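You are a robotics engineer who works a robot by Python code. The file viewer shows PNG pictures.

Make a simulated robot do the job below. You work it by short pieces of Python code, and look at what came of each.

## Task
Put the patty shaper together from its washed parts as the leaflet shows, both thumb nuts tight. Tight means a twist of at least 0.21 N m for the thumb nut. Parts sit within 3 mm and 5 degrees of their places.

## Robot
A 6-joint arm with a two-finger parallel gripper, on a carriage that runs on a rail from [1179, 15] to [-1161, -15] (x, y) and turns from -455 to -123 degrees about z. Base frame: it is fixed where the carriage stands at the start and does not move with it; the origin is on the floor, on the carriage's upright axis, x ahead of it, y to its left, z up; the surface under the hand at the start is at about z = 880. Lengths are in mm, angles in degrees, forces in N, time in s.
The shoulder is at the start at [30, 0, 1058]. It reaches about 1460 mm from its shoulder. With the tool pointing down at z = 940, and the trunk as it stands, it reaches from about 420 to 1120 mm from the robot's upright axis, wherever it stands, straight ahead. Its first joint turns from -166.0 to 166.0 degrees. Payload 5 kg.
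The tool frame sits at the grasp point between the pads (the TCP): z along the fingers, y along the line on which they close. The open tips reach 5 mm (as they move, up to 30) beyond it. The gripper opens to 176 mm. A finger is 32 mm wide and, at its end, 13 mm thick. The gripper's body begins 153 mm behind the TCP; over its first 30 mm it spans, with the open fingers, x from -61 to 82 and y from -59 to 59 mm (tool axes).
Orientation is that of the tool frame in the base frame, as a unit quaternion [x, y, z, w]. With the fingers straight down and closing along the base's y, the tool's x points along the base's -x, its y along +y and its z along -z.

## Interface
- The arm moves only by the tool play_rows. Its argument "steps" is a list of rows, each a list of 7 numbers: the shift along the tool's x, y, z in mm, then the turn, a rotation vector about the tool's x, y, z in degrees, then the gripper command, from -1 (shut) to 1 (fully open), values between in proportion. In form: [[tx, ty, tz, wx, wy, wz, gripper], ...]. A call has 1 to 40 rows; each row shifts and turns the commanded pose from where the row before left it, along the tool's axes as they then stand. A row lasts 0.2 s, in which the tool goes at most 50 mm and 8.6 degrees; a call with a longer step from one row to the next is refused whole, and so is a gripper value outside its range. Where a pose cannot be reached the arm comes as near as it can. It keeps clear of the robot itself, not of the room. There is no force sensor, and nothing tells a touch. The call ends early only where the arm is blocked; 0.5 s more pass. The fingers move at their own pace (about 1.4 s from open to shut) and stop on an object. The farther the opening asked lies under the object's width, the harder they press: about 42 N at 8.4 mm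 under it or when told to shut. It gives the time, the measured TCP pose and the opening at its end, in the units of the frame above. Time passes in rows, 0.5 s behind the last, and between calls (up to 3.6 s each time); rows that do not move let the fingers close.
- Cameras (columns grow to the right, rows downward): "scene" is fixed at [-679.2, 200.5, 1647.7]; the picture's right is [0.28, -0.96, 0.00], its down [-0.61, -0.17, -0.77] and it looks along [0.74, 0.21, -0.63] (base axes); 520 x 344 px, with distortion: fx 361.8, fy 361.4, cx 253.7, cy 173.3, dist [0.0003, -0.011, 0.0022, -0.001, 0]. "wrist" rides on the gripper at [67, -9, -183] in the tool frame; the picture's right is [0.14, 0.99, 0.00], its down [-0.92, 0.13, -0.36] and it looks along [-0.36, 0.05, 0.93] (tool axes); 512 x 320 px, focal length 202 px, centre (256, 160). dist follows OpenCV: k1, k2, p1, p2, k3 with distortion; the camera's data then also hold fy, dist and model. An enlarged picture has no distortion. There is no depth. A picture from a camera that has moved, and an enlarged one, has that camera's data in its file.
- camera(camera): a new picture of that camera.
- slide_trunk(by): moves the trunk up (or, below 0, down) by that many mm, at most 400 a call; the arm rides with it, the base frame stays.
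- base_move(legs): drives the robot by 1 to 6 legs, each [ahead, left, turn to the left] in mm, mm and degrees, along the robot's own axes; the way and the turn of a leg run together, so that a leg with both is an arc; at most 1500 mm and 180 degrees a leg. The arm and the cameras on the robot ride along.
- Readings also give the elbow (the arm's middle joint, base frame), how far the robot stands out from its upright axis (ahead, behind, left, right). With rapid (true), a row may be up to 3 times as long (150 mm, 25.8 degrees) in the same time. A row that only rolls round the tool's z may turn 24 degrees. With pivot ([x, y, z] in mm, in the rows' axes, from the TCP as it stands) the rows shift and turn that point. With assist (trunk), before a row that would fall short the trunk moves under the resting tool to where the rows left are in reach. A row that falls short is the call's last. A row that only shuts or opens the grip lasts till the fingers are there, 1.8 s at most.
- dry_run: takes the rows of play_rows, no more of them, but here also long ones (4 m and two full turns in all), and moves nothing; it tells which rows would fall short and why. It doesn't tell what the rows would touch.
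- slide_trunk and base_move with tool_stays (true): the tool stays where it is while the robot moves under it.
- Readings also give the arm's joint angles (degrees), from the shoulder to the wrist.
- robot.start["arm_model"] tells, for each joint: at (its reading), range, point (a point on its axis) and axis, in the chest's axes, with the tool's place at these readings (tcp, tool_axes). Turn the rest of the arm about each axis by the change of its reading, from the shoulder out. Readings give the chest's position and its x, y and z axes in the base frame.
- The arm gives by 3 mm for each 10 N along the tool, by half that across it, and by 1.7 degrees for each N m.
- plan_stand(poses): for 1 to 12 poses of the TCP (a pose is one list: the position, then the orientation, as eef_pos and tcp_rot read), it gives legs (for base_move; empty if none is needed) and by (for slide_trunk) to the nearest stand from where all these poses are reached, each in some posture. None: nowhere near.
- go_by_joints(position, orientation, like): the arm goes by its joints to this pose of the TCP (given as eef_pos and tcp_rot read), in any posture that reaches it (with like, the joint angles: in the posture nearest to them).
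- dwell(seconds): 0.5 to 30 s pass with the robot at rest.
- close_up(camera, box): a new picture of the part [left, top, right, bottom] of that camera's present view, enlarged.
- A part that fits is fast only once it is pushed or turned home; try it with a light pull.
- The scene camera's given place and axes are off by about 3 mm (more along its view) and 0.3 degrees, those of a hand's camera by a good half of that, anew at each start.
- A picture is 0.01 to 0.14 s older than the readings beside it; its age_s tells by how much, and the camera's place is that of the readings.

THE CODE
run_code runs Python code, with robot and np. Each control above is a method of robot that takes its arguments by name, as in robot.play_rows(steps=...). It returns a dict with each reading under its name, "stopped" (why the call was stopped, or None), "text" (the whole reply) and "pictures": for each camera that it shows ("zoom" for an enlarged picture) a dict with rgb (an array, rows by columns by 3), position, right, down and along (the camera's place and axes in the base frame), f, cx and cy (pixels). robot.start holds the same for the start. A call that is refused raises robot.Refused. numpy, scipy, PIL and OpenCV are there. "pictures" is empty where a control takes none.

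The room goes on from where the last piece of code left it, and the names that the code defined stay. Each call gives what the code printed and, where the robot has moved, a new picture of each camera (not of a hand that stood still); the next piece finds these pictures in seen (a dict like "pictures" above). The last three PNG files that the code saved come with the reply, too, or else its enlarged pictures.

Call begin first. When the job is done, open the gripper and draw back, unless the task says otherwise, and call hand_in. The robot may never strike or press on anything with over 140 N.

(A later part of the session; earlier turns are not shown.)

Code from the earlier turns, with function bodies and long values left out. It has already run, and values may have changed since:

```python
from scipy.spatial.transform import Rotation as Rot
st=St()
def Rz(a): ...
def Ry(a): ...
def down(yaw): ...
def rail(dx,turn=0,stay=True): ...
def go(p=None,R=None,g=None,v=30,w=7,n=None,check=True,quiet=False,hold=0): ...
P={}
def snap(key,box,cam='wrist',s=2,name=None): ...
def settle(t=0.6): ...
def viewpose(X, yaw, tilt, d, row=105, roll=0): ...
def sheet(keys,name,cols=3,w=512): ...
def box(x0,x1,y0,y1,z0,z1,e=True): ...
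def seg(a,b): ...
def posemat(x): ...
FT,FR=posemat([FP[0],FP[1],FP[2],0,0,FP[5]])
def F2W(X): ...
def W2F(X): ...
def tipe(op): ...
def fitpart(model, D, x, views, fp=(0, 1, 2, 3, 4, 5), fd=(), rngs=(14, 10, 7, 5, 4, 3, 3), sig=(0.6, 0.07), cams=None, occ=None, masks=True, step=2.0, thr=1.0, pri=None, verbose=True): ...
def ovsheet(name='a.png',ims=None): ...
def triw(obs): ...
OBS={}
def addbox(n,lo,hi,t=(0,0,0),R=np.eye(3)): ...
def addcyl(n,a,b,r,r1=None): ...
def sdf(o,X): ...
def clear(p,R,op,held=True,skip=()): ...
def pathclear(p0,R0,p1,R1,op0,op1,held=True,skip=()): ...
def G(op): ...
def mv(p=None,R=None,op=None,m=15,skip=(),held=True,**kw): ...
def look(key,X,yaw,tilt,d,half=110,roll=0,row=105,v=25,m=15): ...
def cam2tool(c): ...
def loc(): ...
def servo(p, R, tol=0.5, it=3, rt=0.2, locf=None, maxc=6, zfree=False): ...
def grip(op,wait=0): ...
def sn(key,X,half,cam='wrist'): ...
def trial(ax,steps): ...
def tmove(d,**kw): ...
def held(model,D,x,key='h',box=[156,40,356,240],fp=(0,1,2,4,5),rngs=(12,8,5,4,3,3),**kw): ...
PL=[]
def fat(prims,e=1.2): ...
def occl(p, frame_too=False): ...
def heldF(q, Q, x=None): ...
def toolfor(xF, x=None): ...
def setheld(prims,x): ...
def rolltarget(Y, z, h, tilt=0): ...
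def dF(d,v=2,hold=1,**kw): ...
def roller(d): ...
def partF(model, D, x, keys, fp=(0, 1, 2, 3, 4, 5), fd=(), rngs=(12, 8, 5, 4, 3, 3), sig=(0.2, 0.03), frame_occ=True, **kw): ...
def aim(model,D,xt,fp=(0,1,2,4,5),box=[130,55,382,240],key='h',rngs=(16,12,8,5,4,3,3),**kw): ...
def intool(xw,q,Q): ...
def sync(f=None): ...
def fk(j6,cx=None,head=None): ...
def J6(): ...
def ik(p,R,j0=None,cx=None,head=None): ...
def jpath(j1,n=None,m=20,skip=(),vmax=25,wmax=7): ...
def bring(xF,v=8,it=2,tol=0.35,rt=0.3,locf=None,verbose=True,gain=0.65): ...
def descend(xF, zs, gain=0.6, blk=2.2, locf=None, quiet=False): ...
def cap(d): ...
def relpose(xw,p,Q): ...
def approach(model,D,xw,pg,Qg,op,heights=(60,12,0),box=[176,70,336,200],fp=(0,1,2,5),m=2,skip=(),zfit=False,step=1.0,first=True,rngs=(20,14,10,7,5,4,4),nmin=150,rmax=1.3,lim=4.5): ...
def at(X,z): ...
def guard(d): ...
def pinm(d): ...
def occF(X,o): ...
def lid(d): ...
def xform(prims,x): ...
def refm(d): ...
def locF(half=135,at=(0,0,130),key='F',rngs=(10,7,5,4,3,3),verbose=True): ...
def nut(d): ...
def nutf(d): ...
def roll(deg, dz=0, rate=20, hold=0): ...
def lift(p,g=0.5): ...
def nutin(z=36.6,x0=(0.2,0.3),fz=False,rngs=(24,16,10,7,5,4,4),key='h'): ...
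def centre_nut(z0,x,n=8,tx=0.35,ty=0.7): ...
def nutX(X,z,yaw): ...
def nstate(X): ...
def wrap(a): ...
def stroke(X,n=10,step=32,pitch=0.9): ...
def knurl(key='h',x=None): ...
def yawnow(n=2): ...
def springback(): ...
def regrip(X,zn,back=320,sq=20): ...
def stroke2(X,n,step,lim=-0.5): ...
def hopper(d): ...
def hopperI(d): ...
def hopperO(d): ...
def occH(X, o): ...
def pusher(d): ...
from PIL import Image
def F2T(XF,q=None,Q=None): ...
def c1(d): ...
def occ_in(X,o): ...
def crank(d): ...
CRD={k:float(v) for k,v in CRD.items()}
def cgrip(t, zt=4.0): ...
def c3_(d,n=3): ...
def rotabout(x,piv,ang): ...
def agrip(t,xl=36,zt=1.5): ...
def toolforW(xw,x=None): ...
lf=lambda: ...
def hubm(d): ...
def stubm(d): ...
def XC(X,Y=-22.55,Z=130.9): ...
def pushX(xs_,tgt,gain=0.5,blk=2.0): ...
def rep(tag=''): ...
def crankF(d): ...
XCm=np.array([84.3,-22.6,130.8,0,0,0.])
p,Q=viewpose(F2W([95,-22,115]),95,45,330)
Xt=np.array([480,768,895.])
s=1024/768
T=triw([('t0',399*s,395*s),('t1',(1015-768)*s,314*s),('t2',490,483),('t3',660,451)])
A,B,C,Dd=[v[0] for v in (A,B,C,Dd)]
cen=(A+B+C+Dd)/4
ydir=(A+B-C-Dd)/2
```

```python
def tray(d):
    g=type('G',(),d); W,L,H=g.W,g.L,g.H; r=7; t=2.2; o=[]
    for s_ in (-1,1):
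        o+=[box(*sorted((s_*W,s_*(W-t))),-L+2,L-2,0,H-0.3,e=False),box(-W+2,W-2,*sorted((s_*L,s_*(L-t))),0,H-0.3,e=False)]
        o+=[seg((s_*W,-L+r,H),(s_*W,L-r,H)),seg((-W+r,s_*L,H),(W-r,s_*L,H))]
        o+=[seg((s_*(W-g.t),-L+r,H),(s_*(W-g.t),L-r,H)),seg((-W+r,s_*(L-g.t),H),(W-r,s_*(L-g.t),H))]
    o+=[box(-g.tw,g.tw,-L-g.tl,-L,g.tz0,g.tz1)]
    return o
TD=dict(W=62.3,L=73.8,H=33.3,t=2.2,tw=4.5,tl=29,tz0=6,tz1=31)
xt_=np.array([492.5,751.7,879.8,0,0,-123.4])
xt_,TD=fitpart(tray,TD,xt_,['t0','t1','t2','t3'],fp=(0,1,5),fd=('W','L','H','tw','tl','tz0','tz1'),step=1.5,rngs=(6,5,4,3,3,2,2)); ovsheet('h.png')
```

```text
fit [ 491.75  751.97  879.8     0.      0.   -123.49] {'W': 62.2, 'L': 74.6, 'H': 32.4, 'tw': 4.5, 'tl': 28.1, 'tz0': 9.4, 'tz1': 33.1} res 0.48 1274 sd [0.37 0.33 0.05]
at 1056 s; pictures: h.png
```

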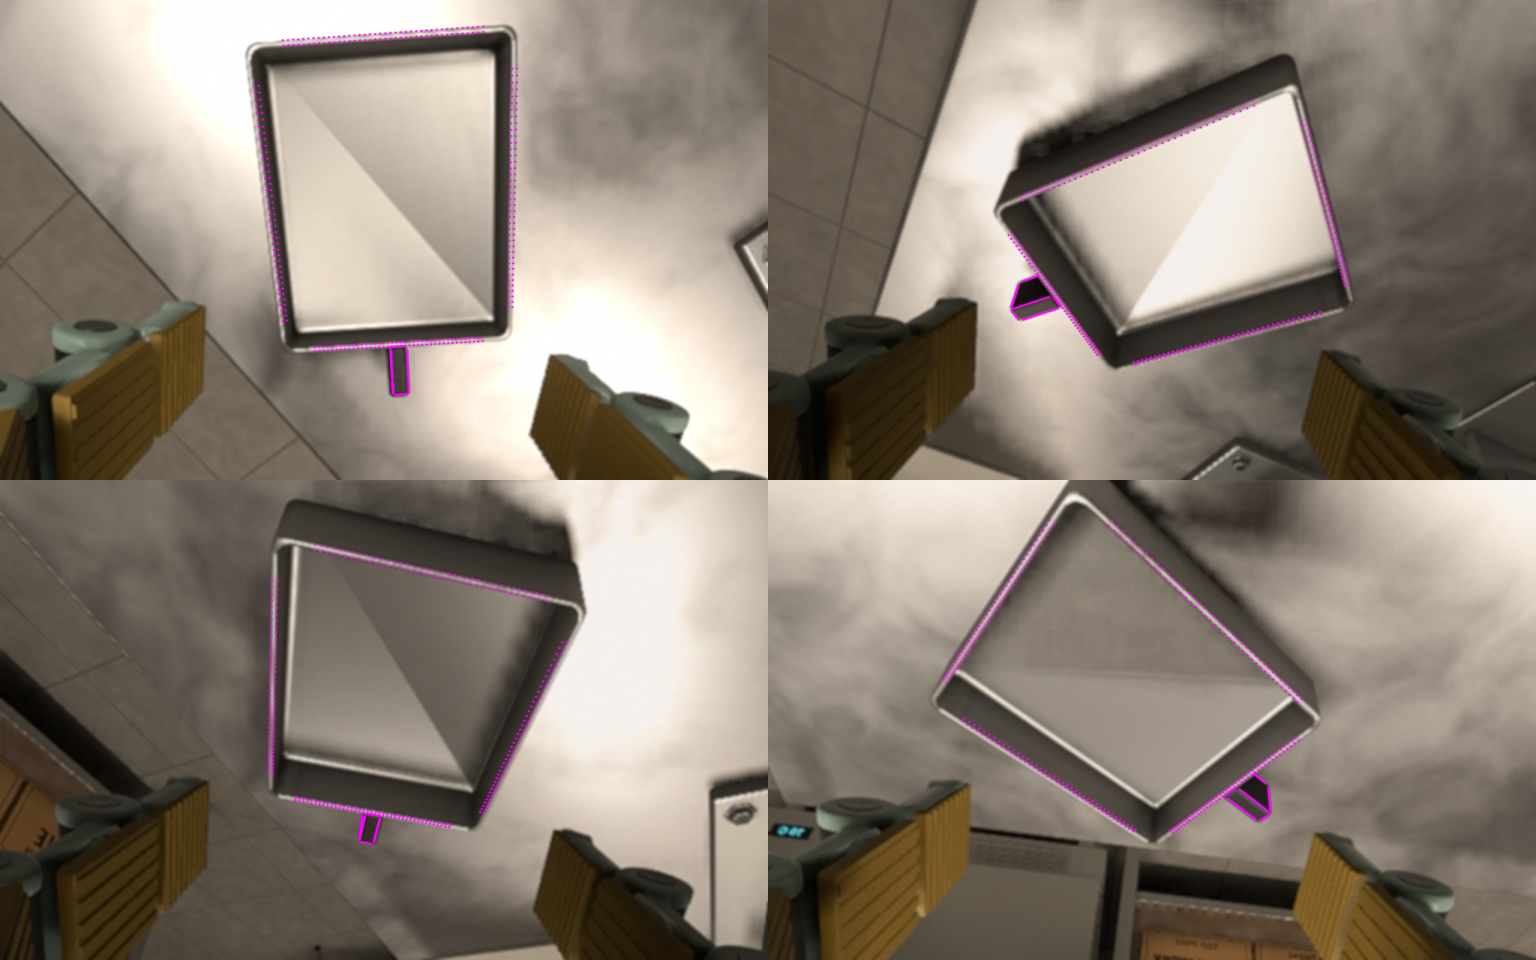

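```python
TD={k:float(v) for k,v in TD.items()}; TD['W']=62.5; TD['H']=32.8
tt,Rt=posemat(xt_); Rt_=Rot.from_matrix(Rt)
def tgrip(t,yl=-22,zt=7):
    Rl=down(90)*Ry(-t); return np.array([0,yl,zt+16*np.sin(np.radians(t))])-Rl.apply([0,0,tipe(125)]),Rl
print(OBS['frame0'][1:3], [tipe(o) for o in (125,135,145,150)])
for t in (20,25,30):
    pl,Rl=tgrip(t); pg=tt+Rt@pl; Qg=Rt_*Rl; ax=Qg.apply([0,0,-1])
    print(t,'pick',c3_(clear(pg,Qg,150,skip=('tray',)),4),ik(pg,Qg)[0])
    for Y in (-62,-68):
        pf=F2W(np.array([0,Y,8])+pl); Qf=Rot.from_matrix(FR)*Rl
        print('   Y',Y,c3_(clear(pf,Qf,125,skip=('tray',)),5),c3_(clear(pf,Qf,145,skip=('tray',)),4))
    print('   ',ik(pf,Qf,j0=np.array([-30,25,110,-30,50,90.]))[0])
```

```text
(array([-113.85,  -91.08,    0.  ]), array([123.75,  91.08,   8.  ])) [20.026785714285715, 17.080357142857142, 14.133928571428571, 12.660714285714285]
20 pick [('table', 12.7), ('frame0', 100.9), ('leaflet', 103.9), ('frame106', 143.1)] [  3.9  51.9  68.4  -7.4  78.5 160.9]
   Y -62 [('frame0', 9.4), ('frame106', 9.5), ('frame49', 9.5), ('frame113', 14.2), ('guardL', 17.6)] [('frame106', 11.5), ('frame49', 11.5), ('frame113', 14.1), ('frame0', 15.2)]
   Y -68 [('frame0', 11.4), ('frame106', 15.5), ('frame49', 15.5), ('table', 17.7), ('frame113', 19.7)] [('frame0', 17.3), ('frame106', 17.5), ('frame49', 17.5), ('frame113', 19.8)]
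    [-30.2  34.3 105.8 -32.2  36.5  93.7]
25 pick [('table', 12.5), ('leaflet', 87.2), ('frame0', 100.9), ('frame106', 143.0)] [  3.2  54.9  62.9  -8.8  85.7 161.3]
   Y -62 [('frame0', 9.5), ('frame49', 10.0), ('frame106', 10.0), ('table', 17.7), ('frame113', 19.1)] [('frame49', 12.5), ('frame106', 12.5), ('frame0', 15.4), ('frame113', 19.0)]
   Y -68 [('frame0', 12.1), ('frame49', 16.0), ('frame106', 16.0), ('table', 17.7), ('frame113', 24.4)] [('frame0', 17.9), ('frame49', 18.5), ('frame106', 18.5), ('table', 23.0)]
    [-32.3  34.4 107.6 -41.7  36.7 103.9]
30 pick [('table', 12.2), ('leaflet', 75.7), ('frame0', 101.0), ('leaflet2', 131.9)] [  2.7  58.2  57.2 -10.1  92.9 161.4]
   Y -62 [('frame0', 9.6), ('frame49', 10.7), ('frame106', 10.7), ('table', 17.7), ('frame113', 23.5)] [('frame49', 13.6), ('frame106', 13.6), ('frame0', 15.4), ('table', 22.8)]
   Y -68 [('frame0', 12.5), ('frame49', 16.7), ('frame106', 16.7), ('table', 17.7), ('frame113', 28.7)] [('frame0', 18.3), ('frame49', 19.6), ('frame106', 19.6), ('table', 22.8)]
    [-34.4  34.7 109.2 -50.9  37.9 113.8]
at 1056 s; pictures: none, as the robot has not moved
```

```python
pl,Rl=tgrip(25); pg=tt+Rt@pl; Qg=Rt_*Rl; ax=Qg.apply([0,0,-1])
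mv([490,740,1090],down(60),op=160,m=15,quiet=True)
mv([480,760,1070],down(-20),m=15,quiet=True)
mv(pg+ax*110,Qg,m=15,hold=2)
q,Q=sync(); x0=intool(xt_,q,Q)
TB=[126,60,386,240]
x=aim(tray,TD,x0,fp=(0,1,5),box=TB,step=1.5,rngs=(10,7,5,4,3,3)); print(x-x0); ovsheet('h.png')
```

```text
t 1062.2 p [ 427.4  796.3 1009.6] err [-0.18  1.87 -1.81] rerr [-0.14, -0.07, -0.35] open 160.0 J [2.4, 57.3, 0.0, 45.4, -8.4, 101.0, 160.1] stop None
fit [-15.85  -0.33 150.97 154.92  -0.19 -90.71] {} res 0.83 381 sd [0.07 0.07 0.07]
[ 0.48  0.4   0.    0.    0.   -0.45]
at 1062 s; pictures: scene, wrist, h.png
```

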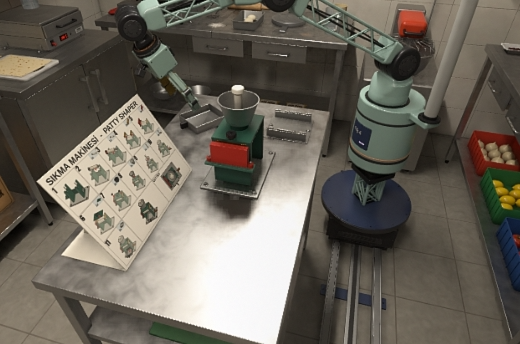

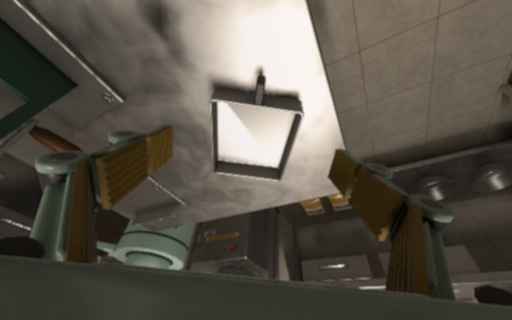

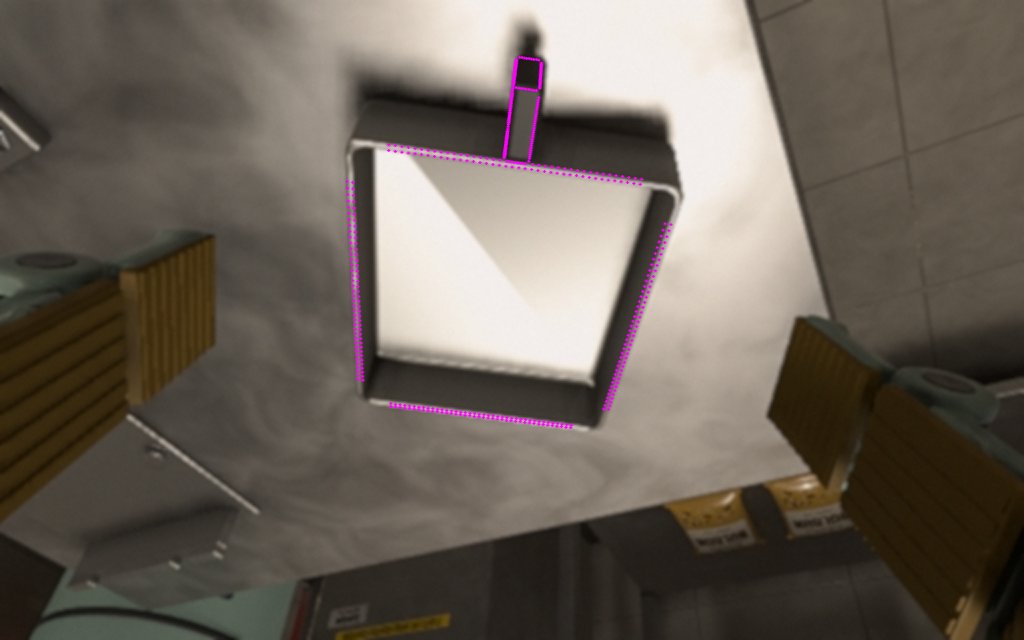

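```python
grip(152)
x,xt=approach(tray,TD,xt_,pg,Qg,152,heights=(110,50,12,0),box=TB,fp=(0,1,5),nmin=150,step=1.5,first=False,rngs=(12,9,7,5,4,3,3))
x1=aim(tray,TD,x,fp=(0,1,5),box=TB,step=1.5,rngs=(8,5,4,3,3)); print(x1-xt); ovsheet('h.png')
```

```text
opening 152.2
h 110 part off [-0.61 -0.51 -0.93] rot [-0.19  0.09 -0.6 ] [  1.09 362.  ] vs expected [1.52 0.2  0.  ]
h 50 part off [ 2.26 -0.54 -0.76] rot [ 0.33 -0.01 -0.1 ] [  0.91 336.  ] vs expected [ 0.47 -0.23  0.  ]
h 12 part off [-1.46 -0.31 -0.07] rot [-0.09 -0.31 -0.16] [  1.02 335.  ] vs expected [ 0.23 -0.09  0.  ]
h 0 part off [0.61 0.86 0.57] rot [-0.24  0.06  0.37] [  0.92 337.  ] vs expected [0.07 0.34 0.  ]
fit [-13.54   1.6   42.37 154.94  -0.24 -89.87] {} res 0.76 330 sd [0.06 0.05 0.05]
[ 0.58  1.6   0.57 -0.06 -0.24  0.13]
at 1068 s; pictures: scene, wrist, h.png
```

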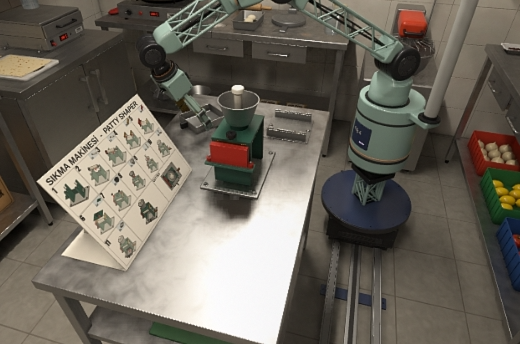

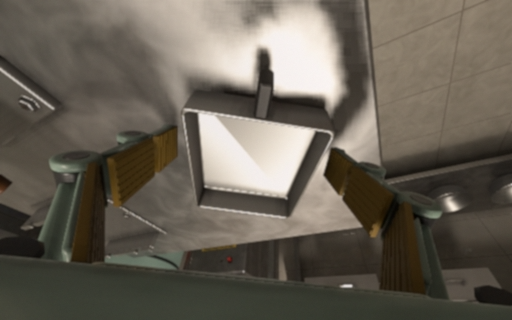

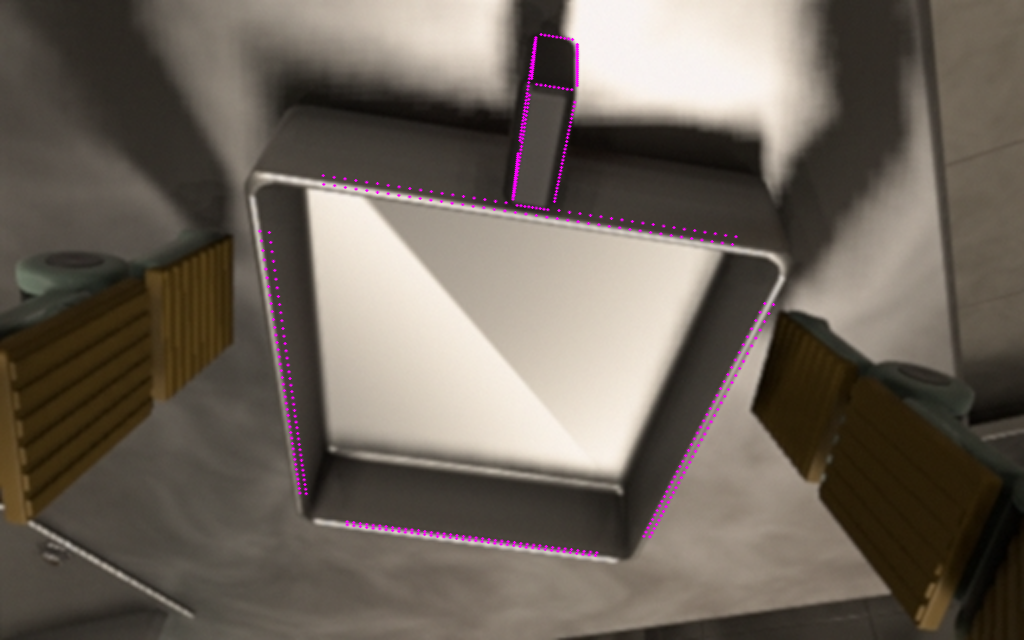

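```python
grip(136); grip(128); grip(110,wait=2)
q,Q=loc(); xg=intool(xt_,q,Q); print(xg)
snap('ta',TB,s=2,name='ta.png')
go(st.cp+[0,0,5],v=2,quiet=True); go(st.cp+[0,0,12],v=5,hold=2)
snap('tb',TB,s=2,name='tb.png')
im=(P['ta']['rgb'].astype(float)*[1,0,0]+P['tb']['rgb'].astype(float)*[0,1,1]).astype(np.uint8); Image.fromarray(im).save('z.png')
```

```text
opening 136.1
opening 128.0
opening 127.1
[-14.07   0.89  41.28 154.91  -0.26 -89.15]
t 1071.9 p [466.9 768.3 927.8] err [ 0.49 -0.55 -1.1 ] rerr [-0.13, 0.18, 0.45] open 127.1 J [3.3, 54.2, 0.0, 62.6, -8.7, 86.8, 160.3] stop None
at 1072 s; pictures: scene, wrist, ta.png, tb.png, z.png
```

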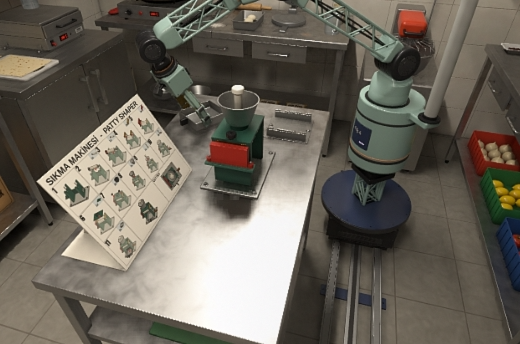

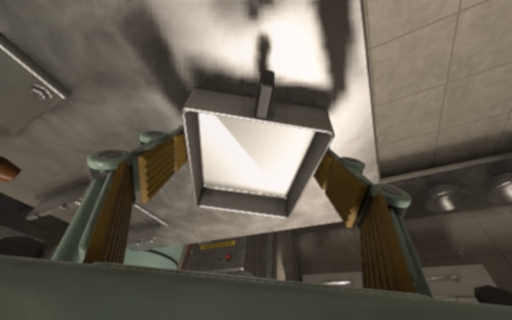

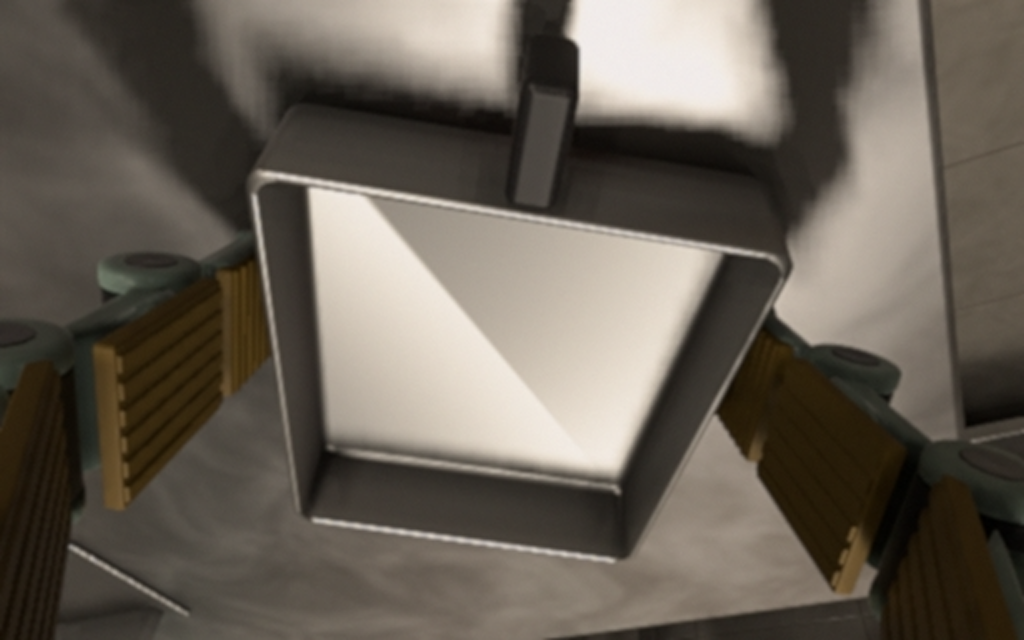

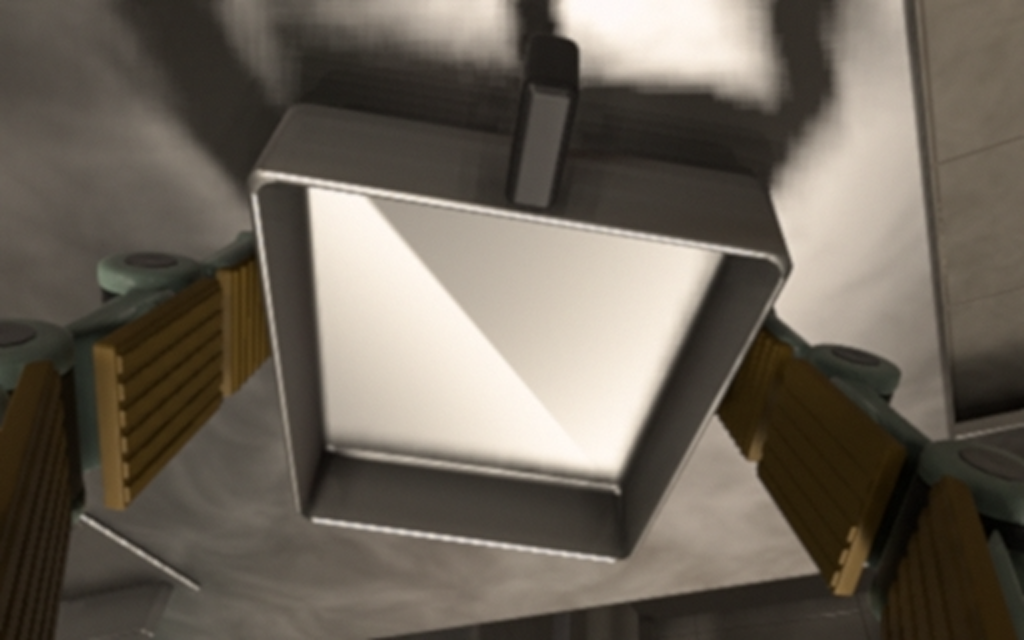

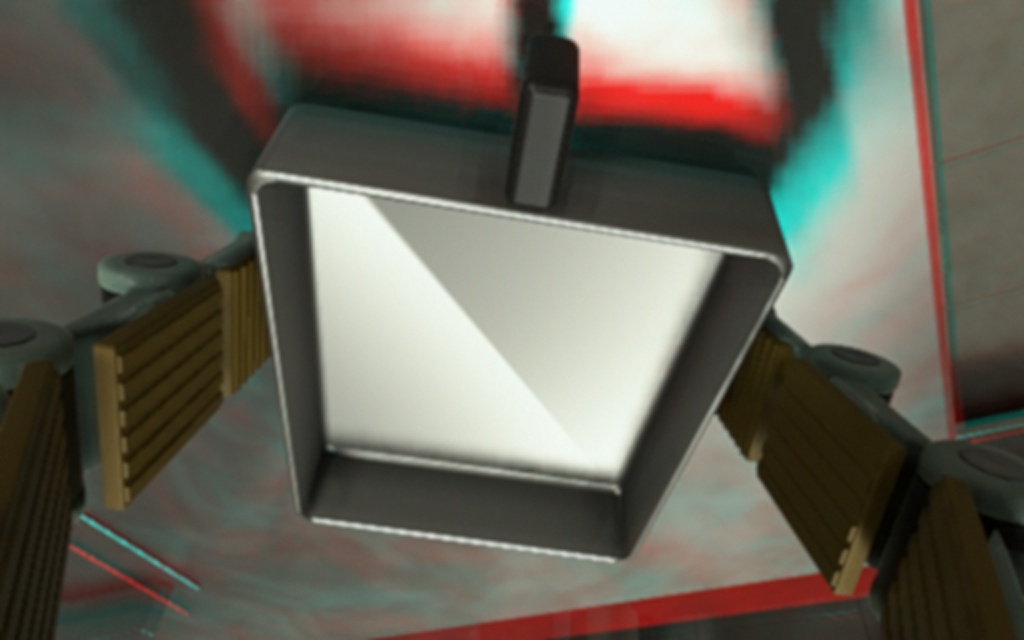

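```python
TD.update(W=63.5,t=2.6,tw=5.2,H=33.5,L=74.8)
xg=np.array([-13.8,0.4,41.8,154.95,0,-90.])
x2=aim(tray,TD,xg,fp=(0,1,5),box=TB,step=1.5,rngs=(5,4,3,3,2)); print(x2-xg); ovsheet('h.png')
xh=xg.copy(); xh[0]=x2[0]
setheld(tray(TD)+[box(-62,62,-73,73,0,3,e=False)],xh); del OBS['tray']; sync()
mv(st.cp+[0,0,90],st.cR,m=8,v=12,quiet=True)
def yawto(a,p):
    Q=Rz(a)*Rl; return np.array(p,float),Q
for a,p in ((-123.5,[520,680,1030]),(-60,[520,620,1030]),(0.76,[520,560,1030]),(0.76,[500,330,1030]),(0.76,[232,325,1030])):
    p,Q=yawto(a,p); print(a,p,ik(p,Q,j0=np.array([-10,30,100,-20,50,120.]))[0],c3_(clear(p,Q,127)))
```

```text
fit [-13.73   0.08  41.8  154.95   0.   -89.8 ] {} res 0.74 230 sd [0.07 0.07 0.07]
[ 0.07 -0.32  0.    0.    0.    0.2 ]
-123.5 [ 520.  680. 1030.] [  2.8  40.7  78.3  -8.6  84.6 162. ] [('table', 124.6), ('lidP', 130.5), ('frame111', 135.7)]
-60 [ 520.  620. 1030.] [ -7.1  28.6 102.3 -28.2  59.5 122.4] [('hopperP', 66.7), ('nutB', 83.0), ('lidP', 90.4)]
0.76 [ 520.  560. 1030.] [ -7.8  16.2 124.7 -41.5  27.2  81. ] [('rackA', 89.9), ('crankHandle', 92.4), ('crankHub', 93.5)]
0.76 [ 500.  330. 1030.] [-31.4   8.8 136.4 -45.1  34.  107.1] [('rackB', 83.3), ('rackA', 83.5), ('crankHub', 113.5)]
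0.76 [ 232.  325. 1030.] [-39.3  26.5 106.2 -34.4  46.8 101. ] [('lidP', 28.2), ('frame52', 28.3), ('frame51', 30.1)]
at 1074 s; pictures: scene, wrist, h.png
```

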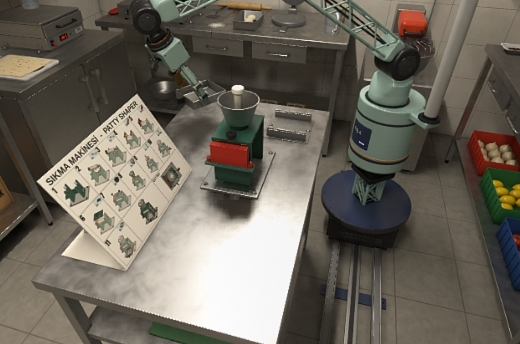

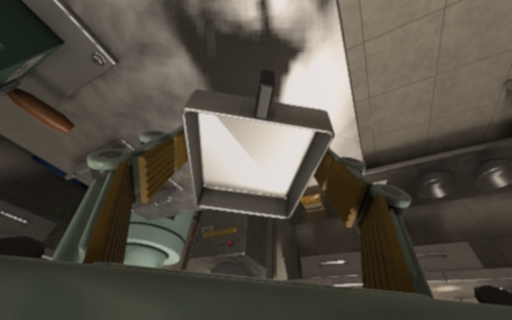

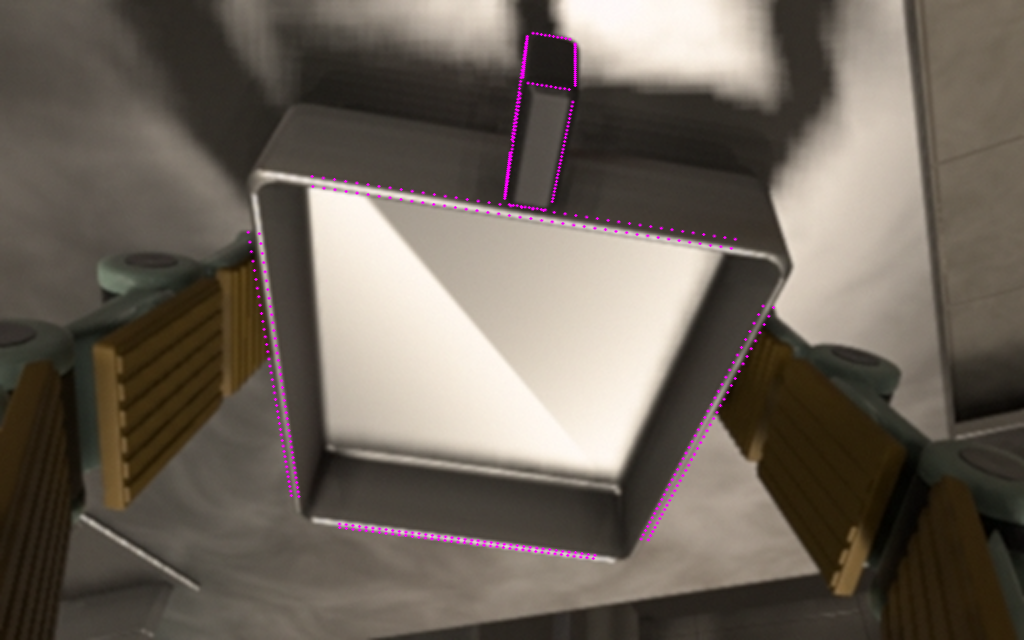

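```python
for a,p in ((-123.5,[520,680,1030]),(-60,[530,620,1030]),(0.76,[520,560,1030]),(0.76,[480,340,1030]),(0.76,[234,315,1020])):
    p,Q=yawto(a,p); mv(p,Q,m=20,v=18,w=5,quiet=True)
settle(); sync()
def XT(Y,Z,X=0.0): return [X,Y,Z,0,0,0]
p,Q=toolfor(XT(-178,30)); mv(p,Q,m=12,v=12,hold=2)
q,Q=locF(at=(0,-50,70),half=150); print(heldF(q,Q)[0]); ovsheet('h.png')
```

```text
would fall short: row 13 (row 13: the arm would meet the robot's body; short by 17.0 mm and 0.0 degrees; the last pose is in reach with the trunk moved by 50.0 mm; with assist the robot looks for a place from which the rows are in reach)
Traceback (most recent call last):
  File "code172", line 2, in <module>
    p,Q=yawto(a,p); mv(p,Q,m=20,v=18,w=5,quiet=True)
                    ~~^^^^^^^^^^^^^^^^^^^^^^^^^^^^^^
  File "code7", line 15, in go
    if 'would fall short' in t: print(t); raise RuntimeError('unreachable')
                                          ^^^^^^^^^^^^^^^^^^^^^^^^^^^^^^^^^
RuntimeError: unreachable
at 1082 s; pictures: scene, wrist
```

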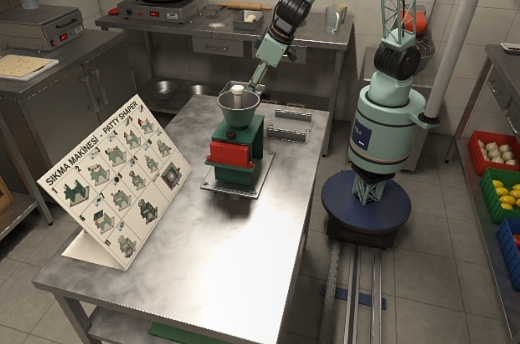

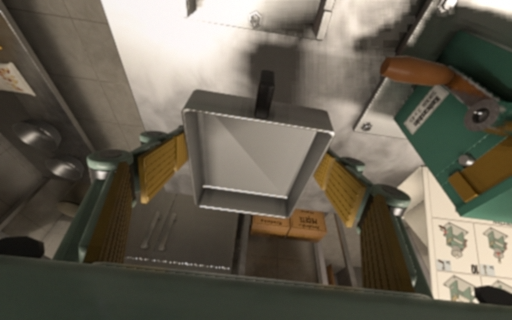

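```python
rail(120); settle(); sync(); print(st.q)
for a,p in ((0.76,[470,335,1040]),(0.76,[234,315,1020])):
    p,Q=yawto(a,p); mv(p,Q,m=20,v=18,w=5,quiet=True)
settle(); sync()
def XT(Y,Z,X=0.0): return [X,Y,Z,0,0,0]
p,Q=toolfor(XT(-178,30)); mv(p,Q,m=12,v=12,hold=2)
q,Q=locF(at=(0,-50,70),half=150); print(heldF(q,Q)[0]); ovsheet('h.png')
```

```text
[ 515.47  559.19 1030.33]
t 1094.4 p [235.5 304.3 943.8] err [ 0.2  -0.76 -1.96] rerr [0.03, -0.1, 0.05] open 127.1 J [-42.4, 38.9, 0.0, 94.3, -34.2, 47.8, 103.9] stop None
 locF dv [-0.25 -0.66 -0.01  0.11 -0.02  0.05] sd [0.21 0.24 0.24] res [  0.45 323.  ]
[  -0.35 -179.04   28.7 ]
at 1094 s; pictures: scene, wrist, h.png
```

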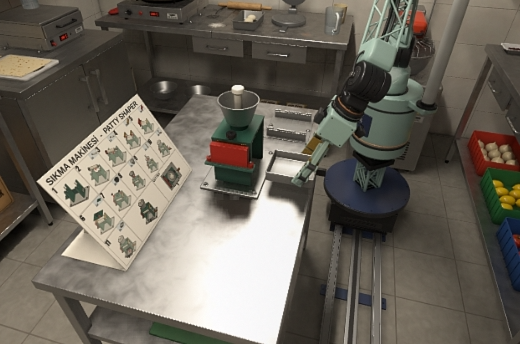

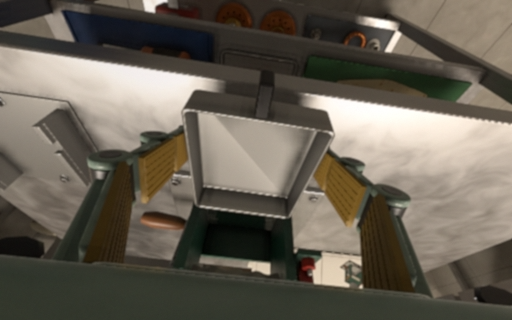

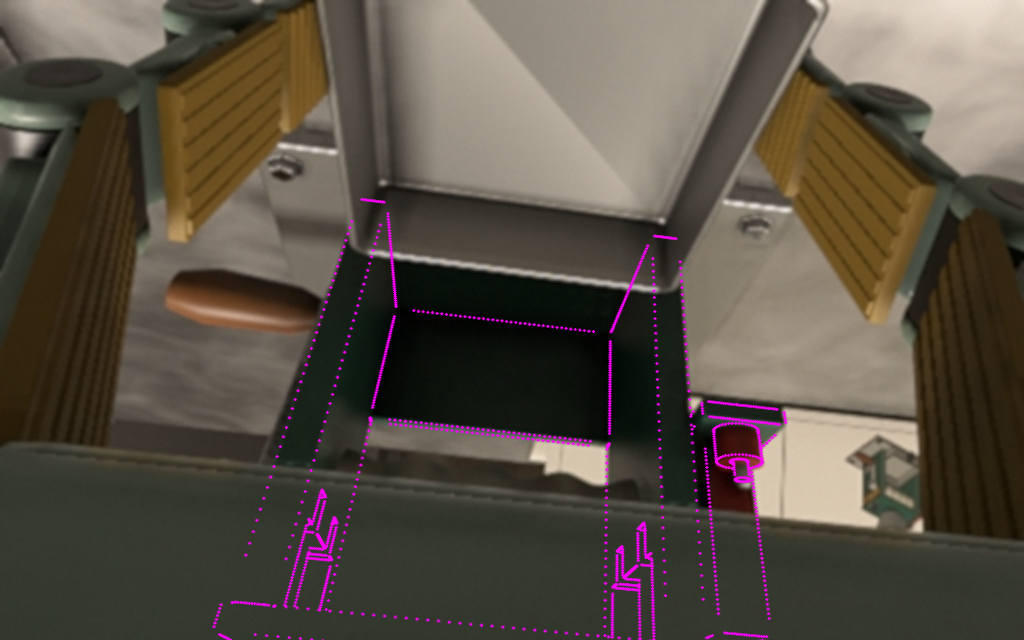

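```python
lf=lambda:locF(at=(0,-40,40),half=125,verbose=False)
sync(lf)
bring(XT(-165,14),v=6,it=1,locf=lf)
bring(XT(-142,12.5),v=5,it=2,locf=lf); ovsheet('h.png')
snap('tc',[166,160,326,270],s=2,name='tc.png')
```

```text
part at [  -0.33 -165.48   13.21] rot err [ 0.14 -0.14 -0.05] [  0.48 338.  ]
part at [   0.56 -165.01   13.78] rot err [ 0.02 -0.09 -0.02] [  0.44 323.  ]
part at [   1.09 -139.99   13.34] rot err [ 0.35  0.05 -0.05] [  0.47 332.  ]
part at [  -0.13 -141.68   13.04] rot err [ 0.23  0.08 -0.05] [  0.35 292.  ]
at 1099 s; pictures: scene, wrist, h.png, tc.png
```

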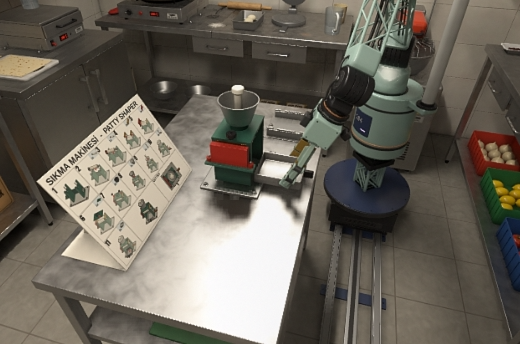

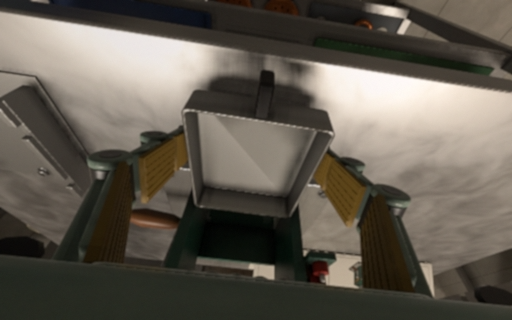

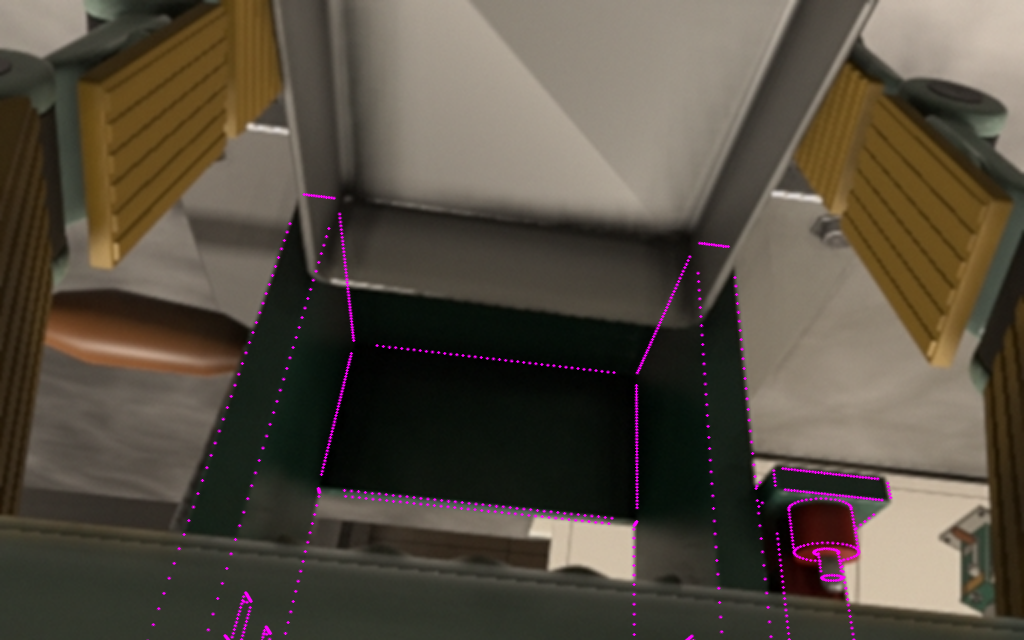

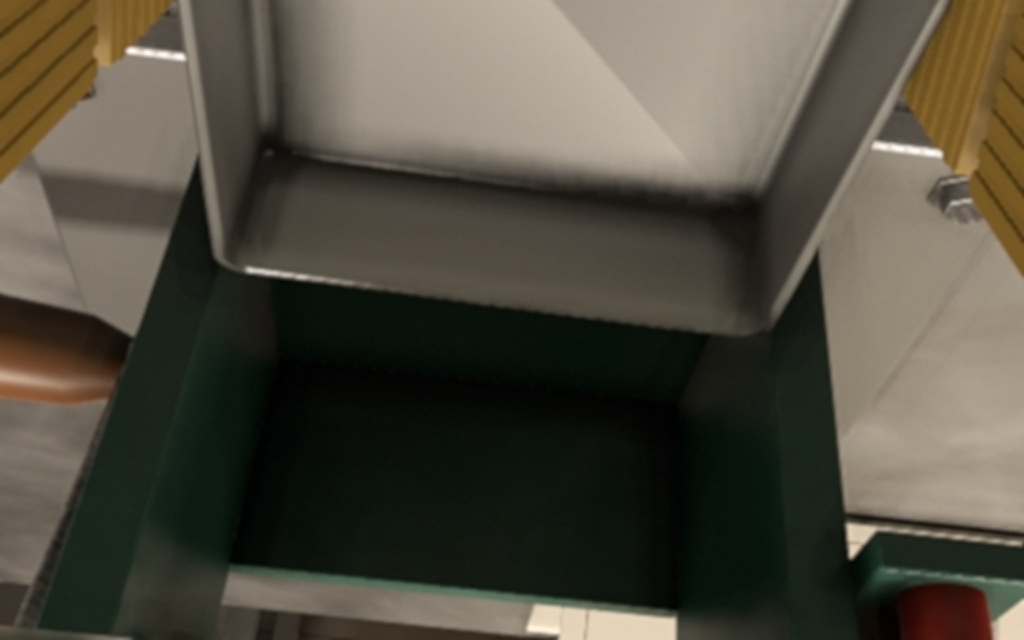

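```python
def pushY(ys,tgt,gain=0.5,blk=2.2,v=3):
    t,R=heldF(st.q,st.Q); yc=t[1]
    for Y in ys:
        dF([gain*(tgt[0]-t[0]),Y-yc,gain*(tgt[2]-t[2])],v=v); yc=Y
        q,Q=lf(); t,R=heldF(q,Q); print('want',Y,'part at',t,'rot',np.degrees(R.as_rotvec()),np.round(st.res,2))
        if Y-t[1]>blk: print('BLOCKED'); return False
    return True
ok=pushY([-136,-132,-128,-123,-115],XT(0,12.5))
snap('tc',[166,160,326,270],s=2,name='tc.png')
```

```text
want -136 part at [  -0.41 -136.54   13.02] rot [ 0.15  0.04 -0.07] [  0.35 290.  ]
want -132 part at [   0.15 -134.09   12.86] rot [ 0.19  0.08 -0.02] [  0.45 317.  ]
want -128 part at [  -0.56 -128.87   12.81] rot [ 0.04  0.06 -0.13] [  0.31 278.  ]
want -123 part at [  -0.39 -124.07   12.55] rot [ 0.03  0.05 -0.11] [  0.34 290.  ]
want -115 part at [  -0.84 -115.61   11.34] rot [ 0.11  0.09 -0.08] [  0.4 294. ]
at 1103 s; pictures: scene, wrist, tc.png
```

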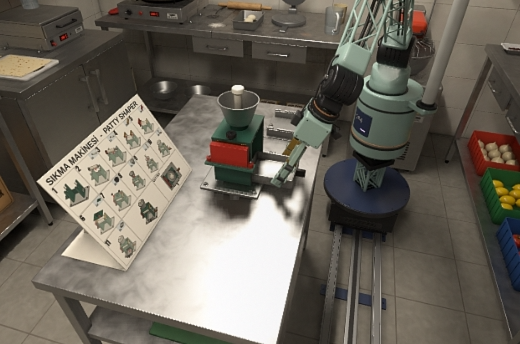

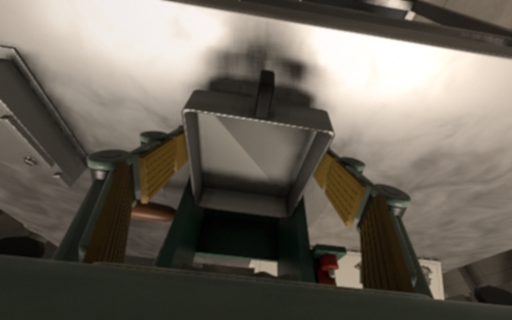

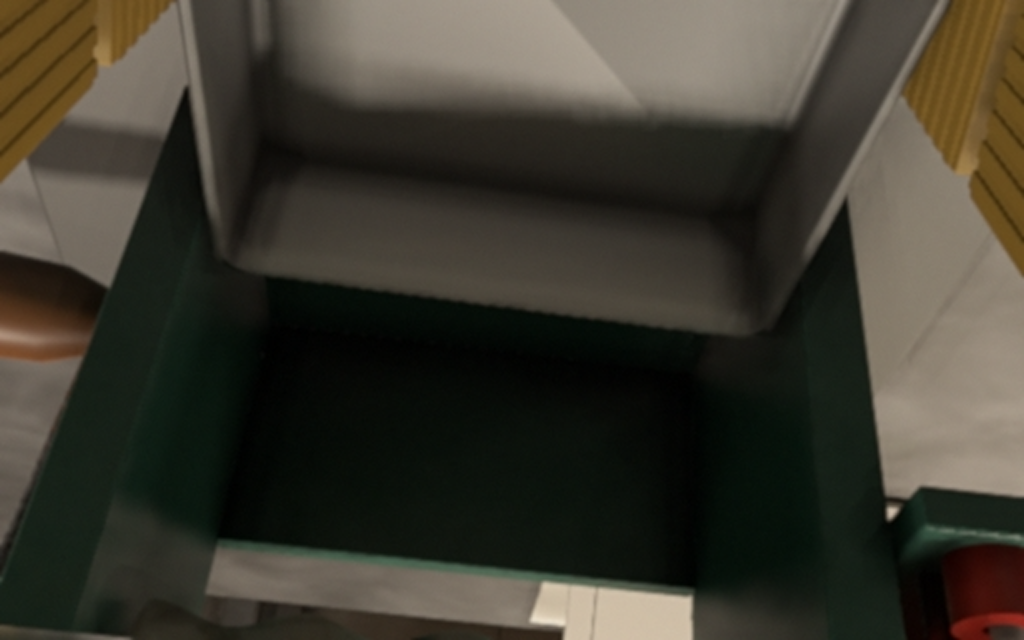

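```python
ok=pushY([-103,-90,-78,-67],XT(0,12.0),v=4)
print(c3_(clear(st.q,st.Q,127,held=False),4))
if ok: descend(XT(-67,8),[10,8,6.5],locf=lf,blk=1.2)
ovsheet('h.png')
```

```text
want -103 part at [   0.43 -102.59   12.37] rot [0.17 0.15 0.21] [  0.5 288. ]
want -90 part at [  0.33 -89.06  11.9 ] rot [ 0.16 -0.02  0.07] [  0.5 302. ]
want -78 part at [ -1.34 -78.39  11.51] rot [ 0.15  0.01 -0.  ] [  0.46 259.  ]
want -67 part at [ -0.13 -67.98  13.16] rot [-0.12  0.08 -0.03] [  0.27 191.  ]
[('frame49', 15.9), ('frame106', 15.9), ('frame0', 17.3), ('frame113', 21.7)]
want 10 part at [  0.47 -66.9    9.06] rot err [0.27 0.03 0.16] [  0.42 216.  ]
want 8 part at [ -0.03 -67.01   9.05] rot err [ 0.16 -0.22 -0.09] [  0.35 199.  ]
want 6.5 part at [ -0.31 -67.11   8.86] rot err [ 0.14 -0.36 -0.07] [  0.25 192.  ]
BLOCKED
at 1110 s; pictures: scene, wrist, h.png
```

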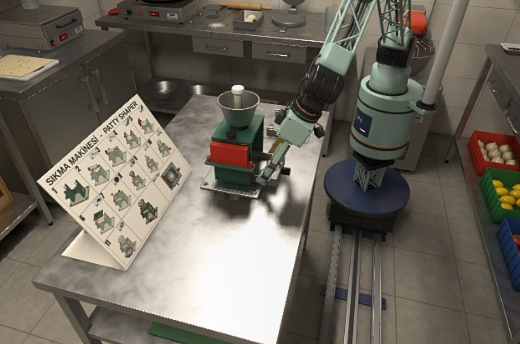

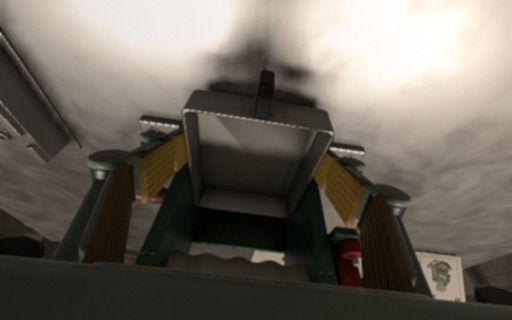

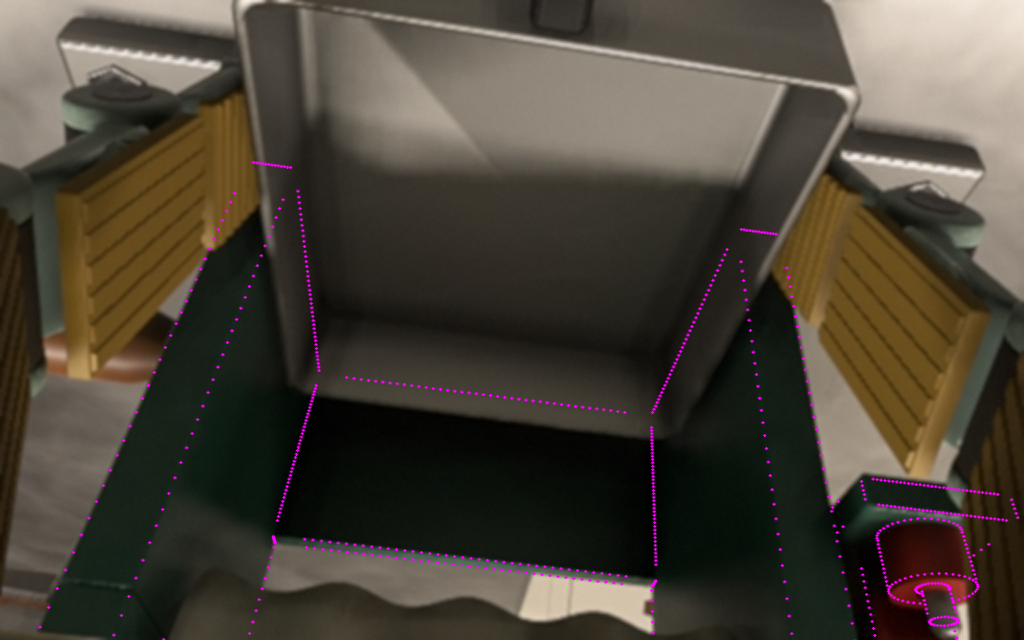

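```python
dF([0,0,1.8],hold=1); grip(133); grip(146,wait=1); st.hp=None; st.held=None
x2=aim(tray,TD,xh,fp=(0,1,2,3,4,5),box=TB,step=1.5,rngs=(5,4,3,3,2)); print(x2-xh)
ax=st.cR.apply([0,0,-1]); go(st.cp+ax*25,v=5,quiet=True); go(st.cp+ax*45+[0,-35,0],v=10,hold=2)
q,Q=sync(lf); P['tv0']=P['F']
snap('td',TB,s=2,name='td.png')
x0=F2T([-0.2,-67,8.5,0,0,0]); x=aim(tray,TD,x0,fp=(0,1,5),box=TB,step=1.5,rngs=(6,5,4,3,3,2)); print(x-x0); ovsheet('h.png')
```

```text
opening 132.9
opening 146.0
fit [-14.27   0.16  41.8  155.6   -0.29 -89.65] {} res 0.32 241 sd [0.11 0.09 0.17 0.07 0.12 0.08]
[-0.54 -0.24 -0.    0.65 -0.29  0.35]
t 1115.3 p [235.8 353.7 987.5] err [1.42 2.17 0.74] rerr [0.08, 0.36, -0.01] open 146.0 J [-39.1, 37.2, 0.0, 91.7, -32.7, 49.9, 98.2] stop None
fit [-45.34   0.79 126.56 154.86   0.22 -89.65] {} res 0.51 299 sd [0.06 0.1  0.09]
[-1.23 -0.65  0.    0.    0.    0.46]
at 1115 s; pictures: scene, wrist, td.png, h.png
```

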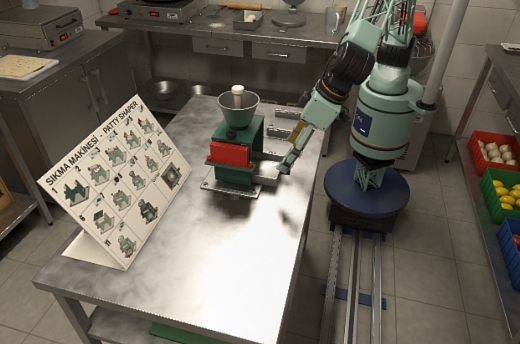

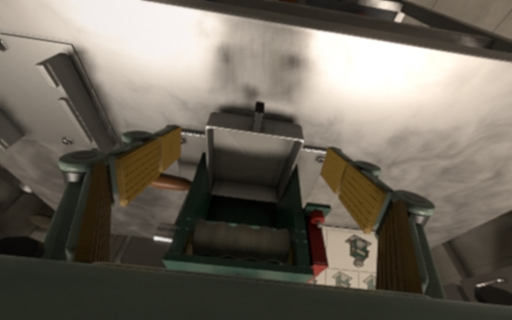

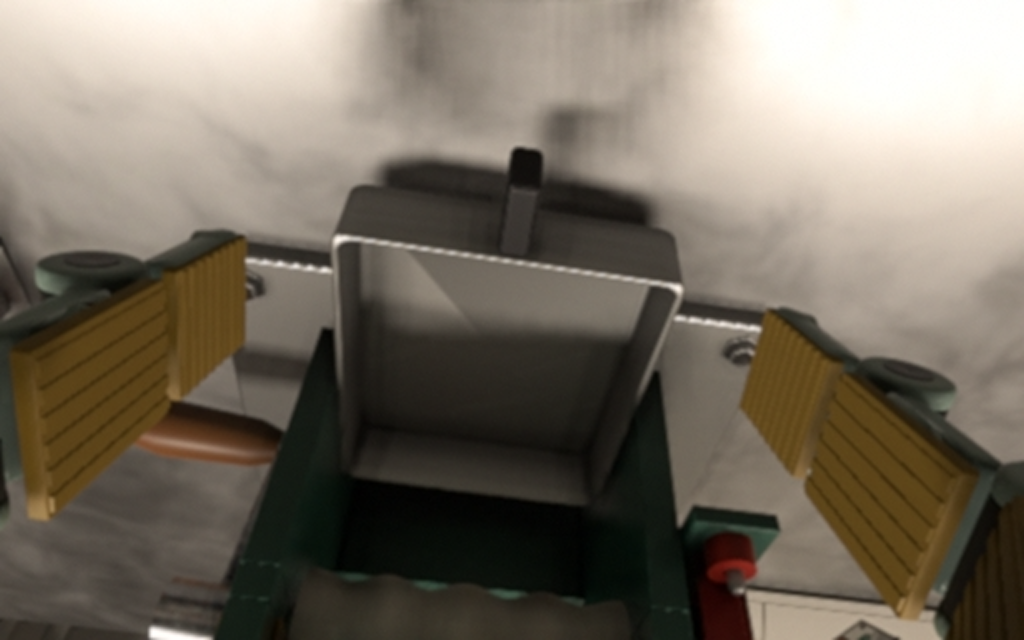

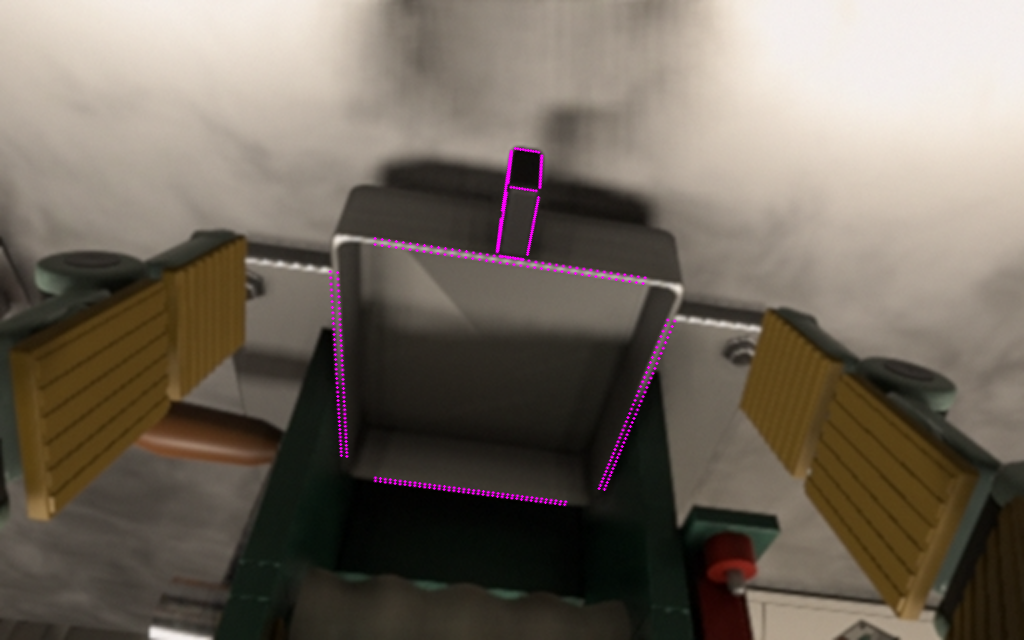

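```python
t_,R_=posemat(x); xtw=np.r_[q+Q.apply(t_),0,0,(Q*Rot.from_matrix(R_)).as_euler('xyz',degrees=True)[2]]; print(W2F(xtw[:3]),xtw)
tt,Rt=posemat(xtw); Rt_=Rot.from_matrix(Rt)
pl=np.array([0,-94,15])-Rl.apply([0,0,29.5]); pg=tt+Rt@pl; Qg=Rt_*Rl; ax=Qg.apply([0,0,-1])
addbox('trayB',[-64,-75,0],[64,75,34],tt,Rt)
print(c3_(clear(pg,Qg,40),4))
mv(st.cp+[0,-30,10],st.cR,m=10,quiet=True); grip(40)
lc0=loc
x,xt=approach(tray,TD,xtw,pg,Qg,40,heights=(50,15,0),box=[146,70,366,260],fp=(0,1,5),nmin=100,step=1.5,m=2,rngs=(10,7,5,4,3,3,2))
x1=aim(tray,TD,x,fp=(0,1,5),box=[146,70,366,260],step=1.5,rngs=(6,5,4,3,3,2)); print(x1-xt); ovsheet('h.png')
```

```text
[  0.46 -65.89   9.02] [233.46 447.3  892.72   0.     0.     0.35]
[('trayB', 4.3), ('table', 19.6), ('frame0', 58.4), ('frame49', 91.3)]
opening 40.0
h 50 part off [-0.02  2.34 -0.73] rot [-0.05 -0.29 -0.11] [  0.59 174.  ] vs expected [-0.33  0.14  0.  ]
h 15 part off [-1.03 -4.53 -0.11] rot [-0.03  0.11  0.55] [  0.24 142.  ] vs expected [ 0.02 -0.18  0.  ]
h 0 part off [-0.03  1.3   0.62] rot [ 0.22 -0.03 -0.9 ] [  0.5 158. ] vs expected [-0.64  0.79  0.  ]
fit [-78.84   1.49  83.44 155.02   0.22 -90.92] {} res 0.56 165 sd [0.09 0.24 0.17]
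[ 0.01  1.49  0.62  0.02  0.22 -0.92]
at 1122 s; pictures: scene, wrist, h.png
```

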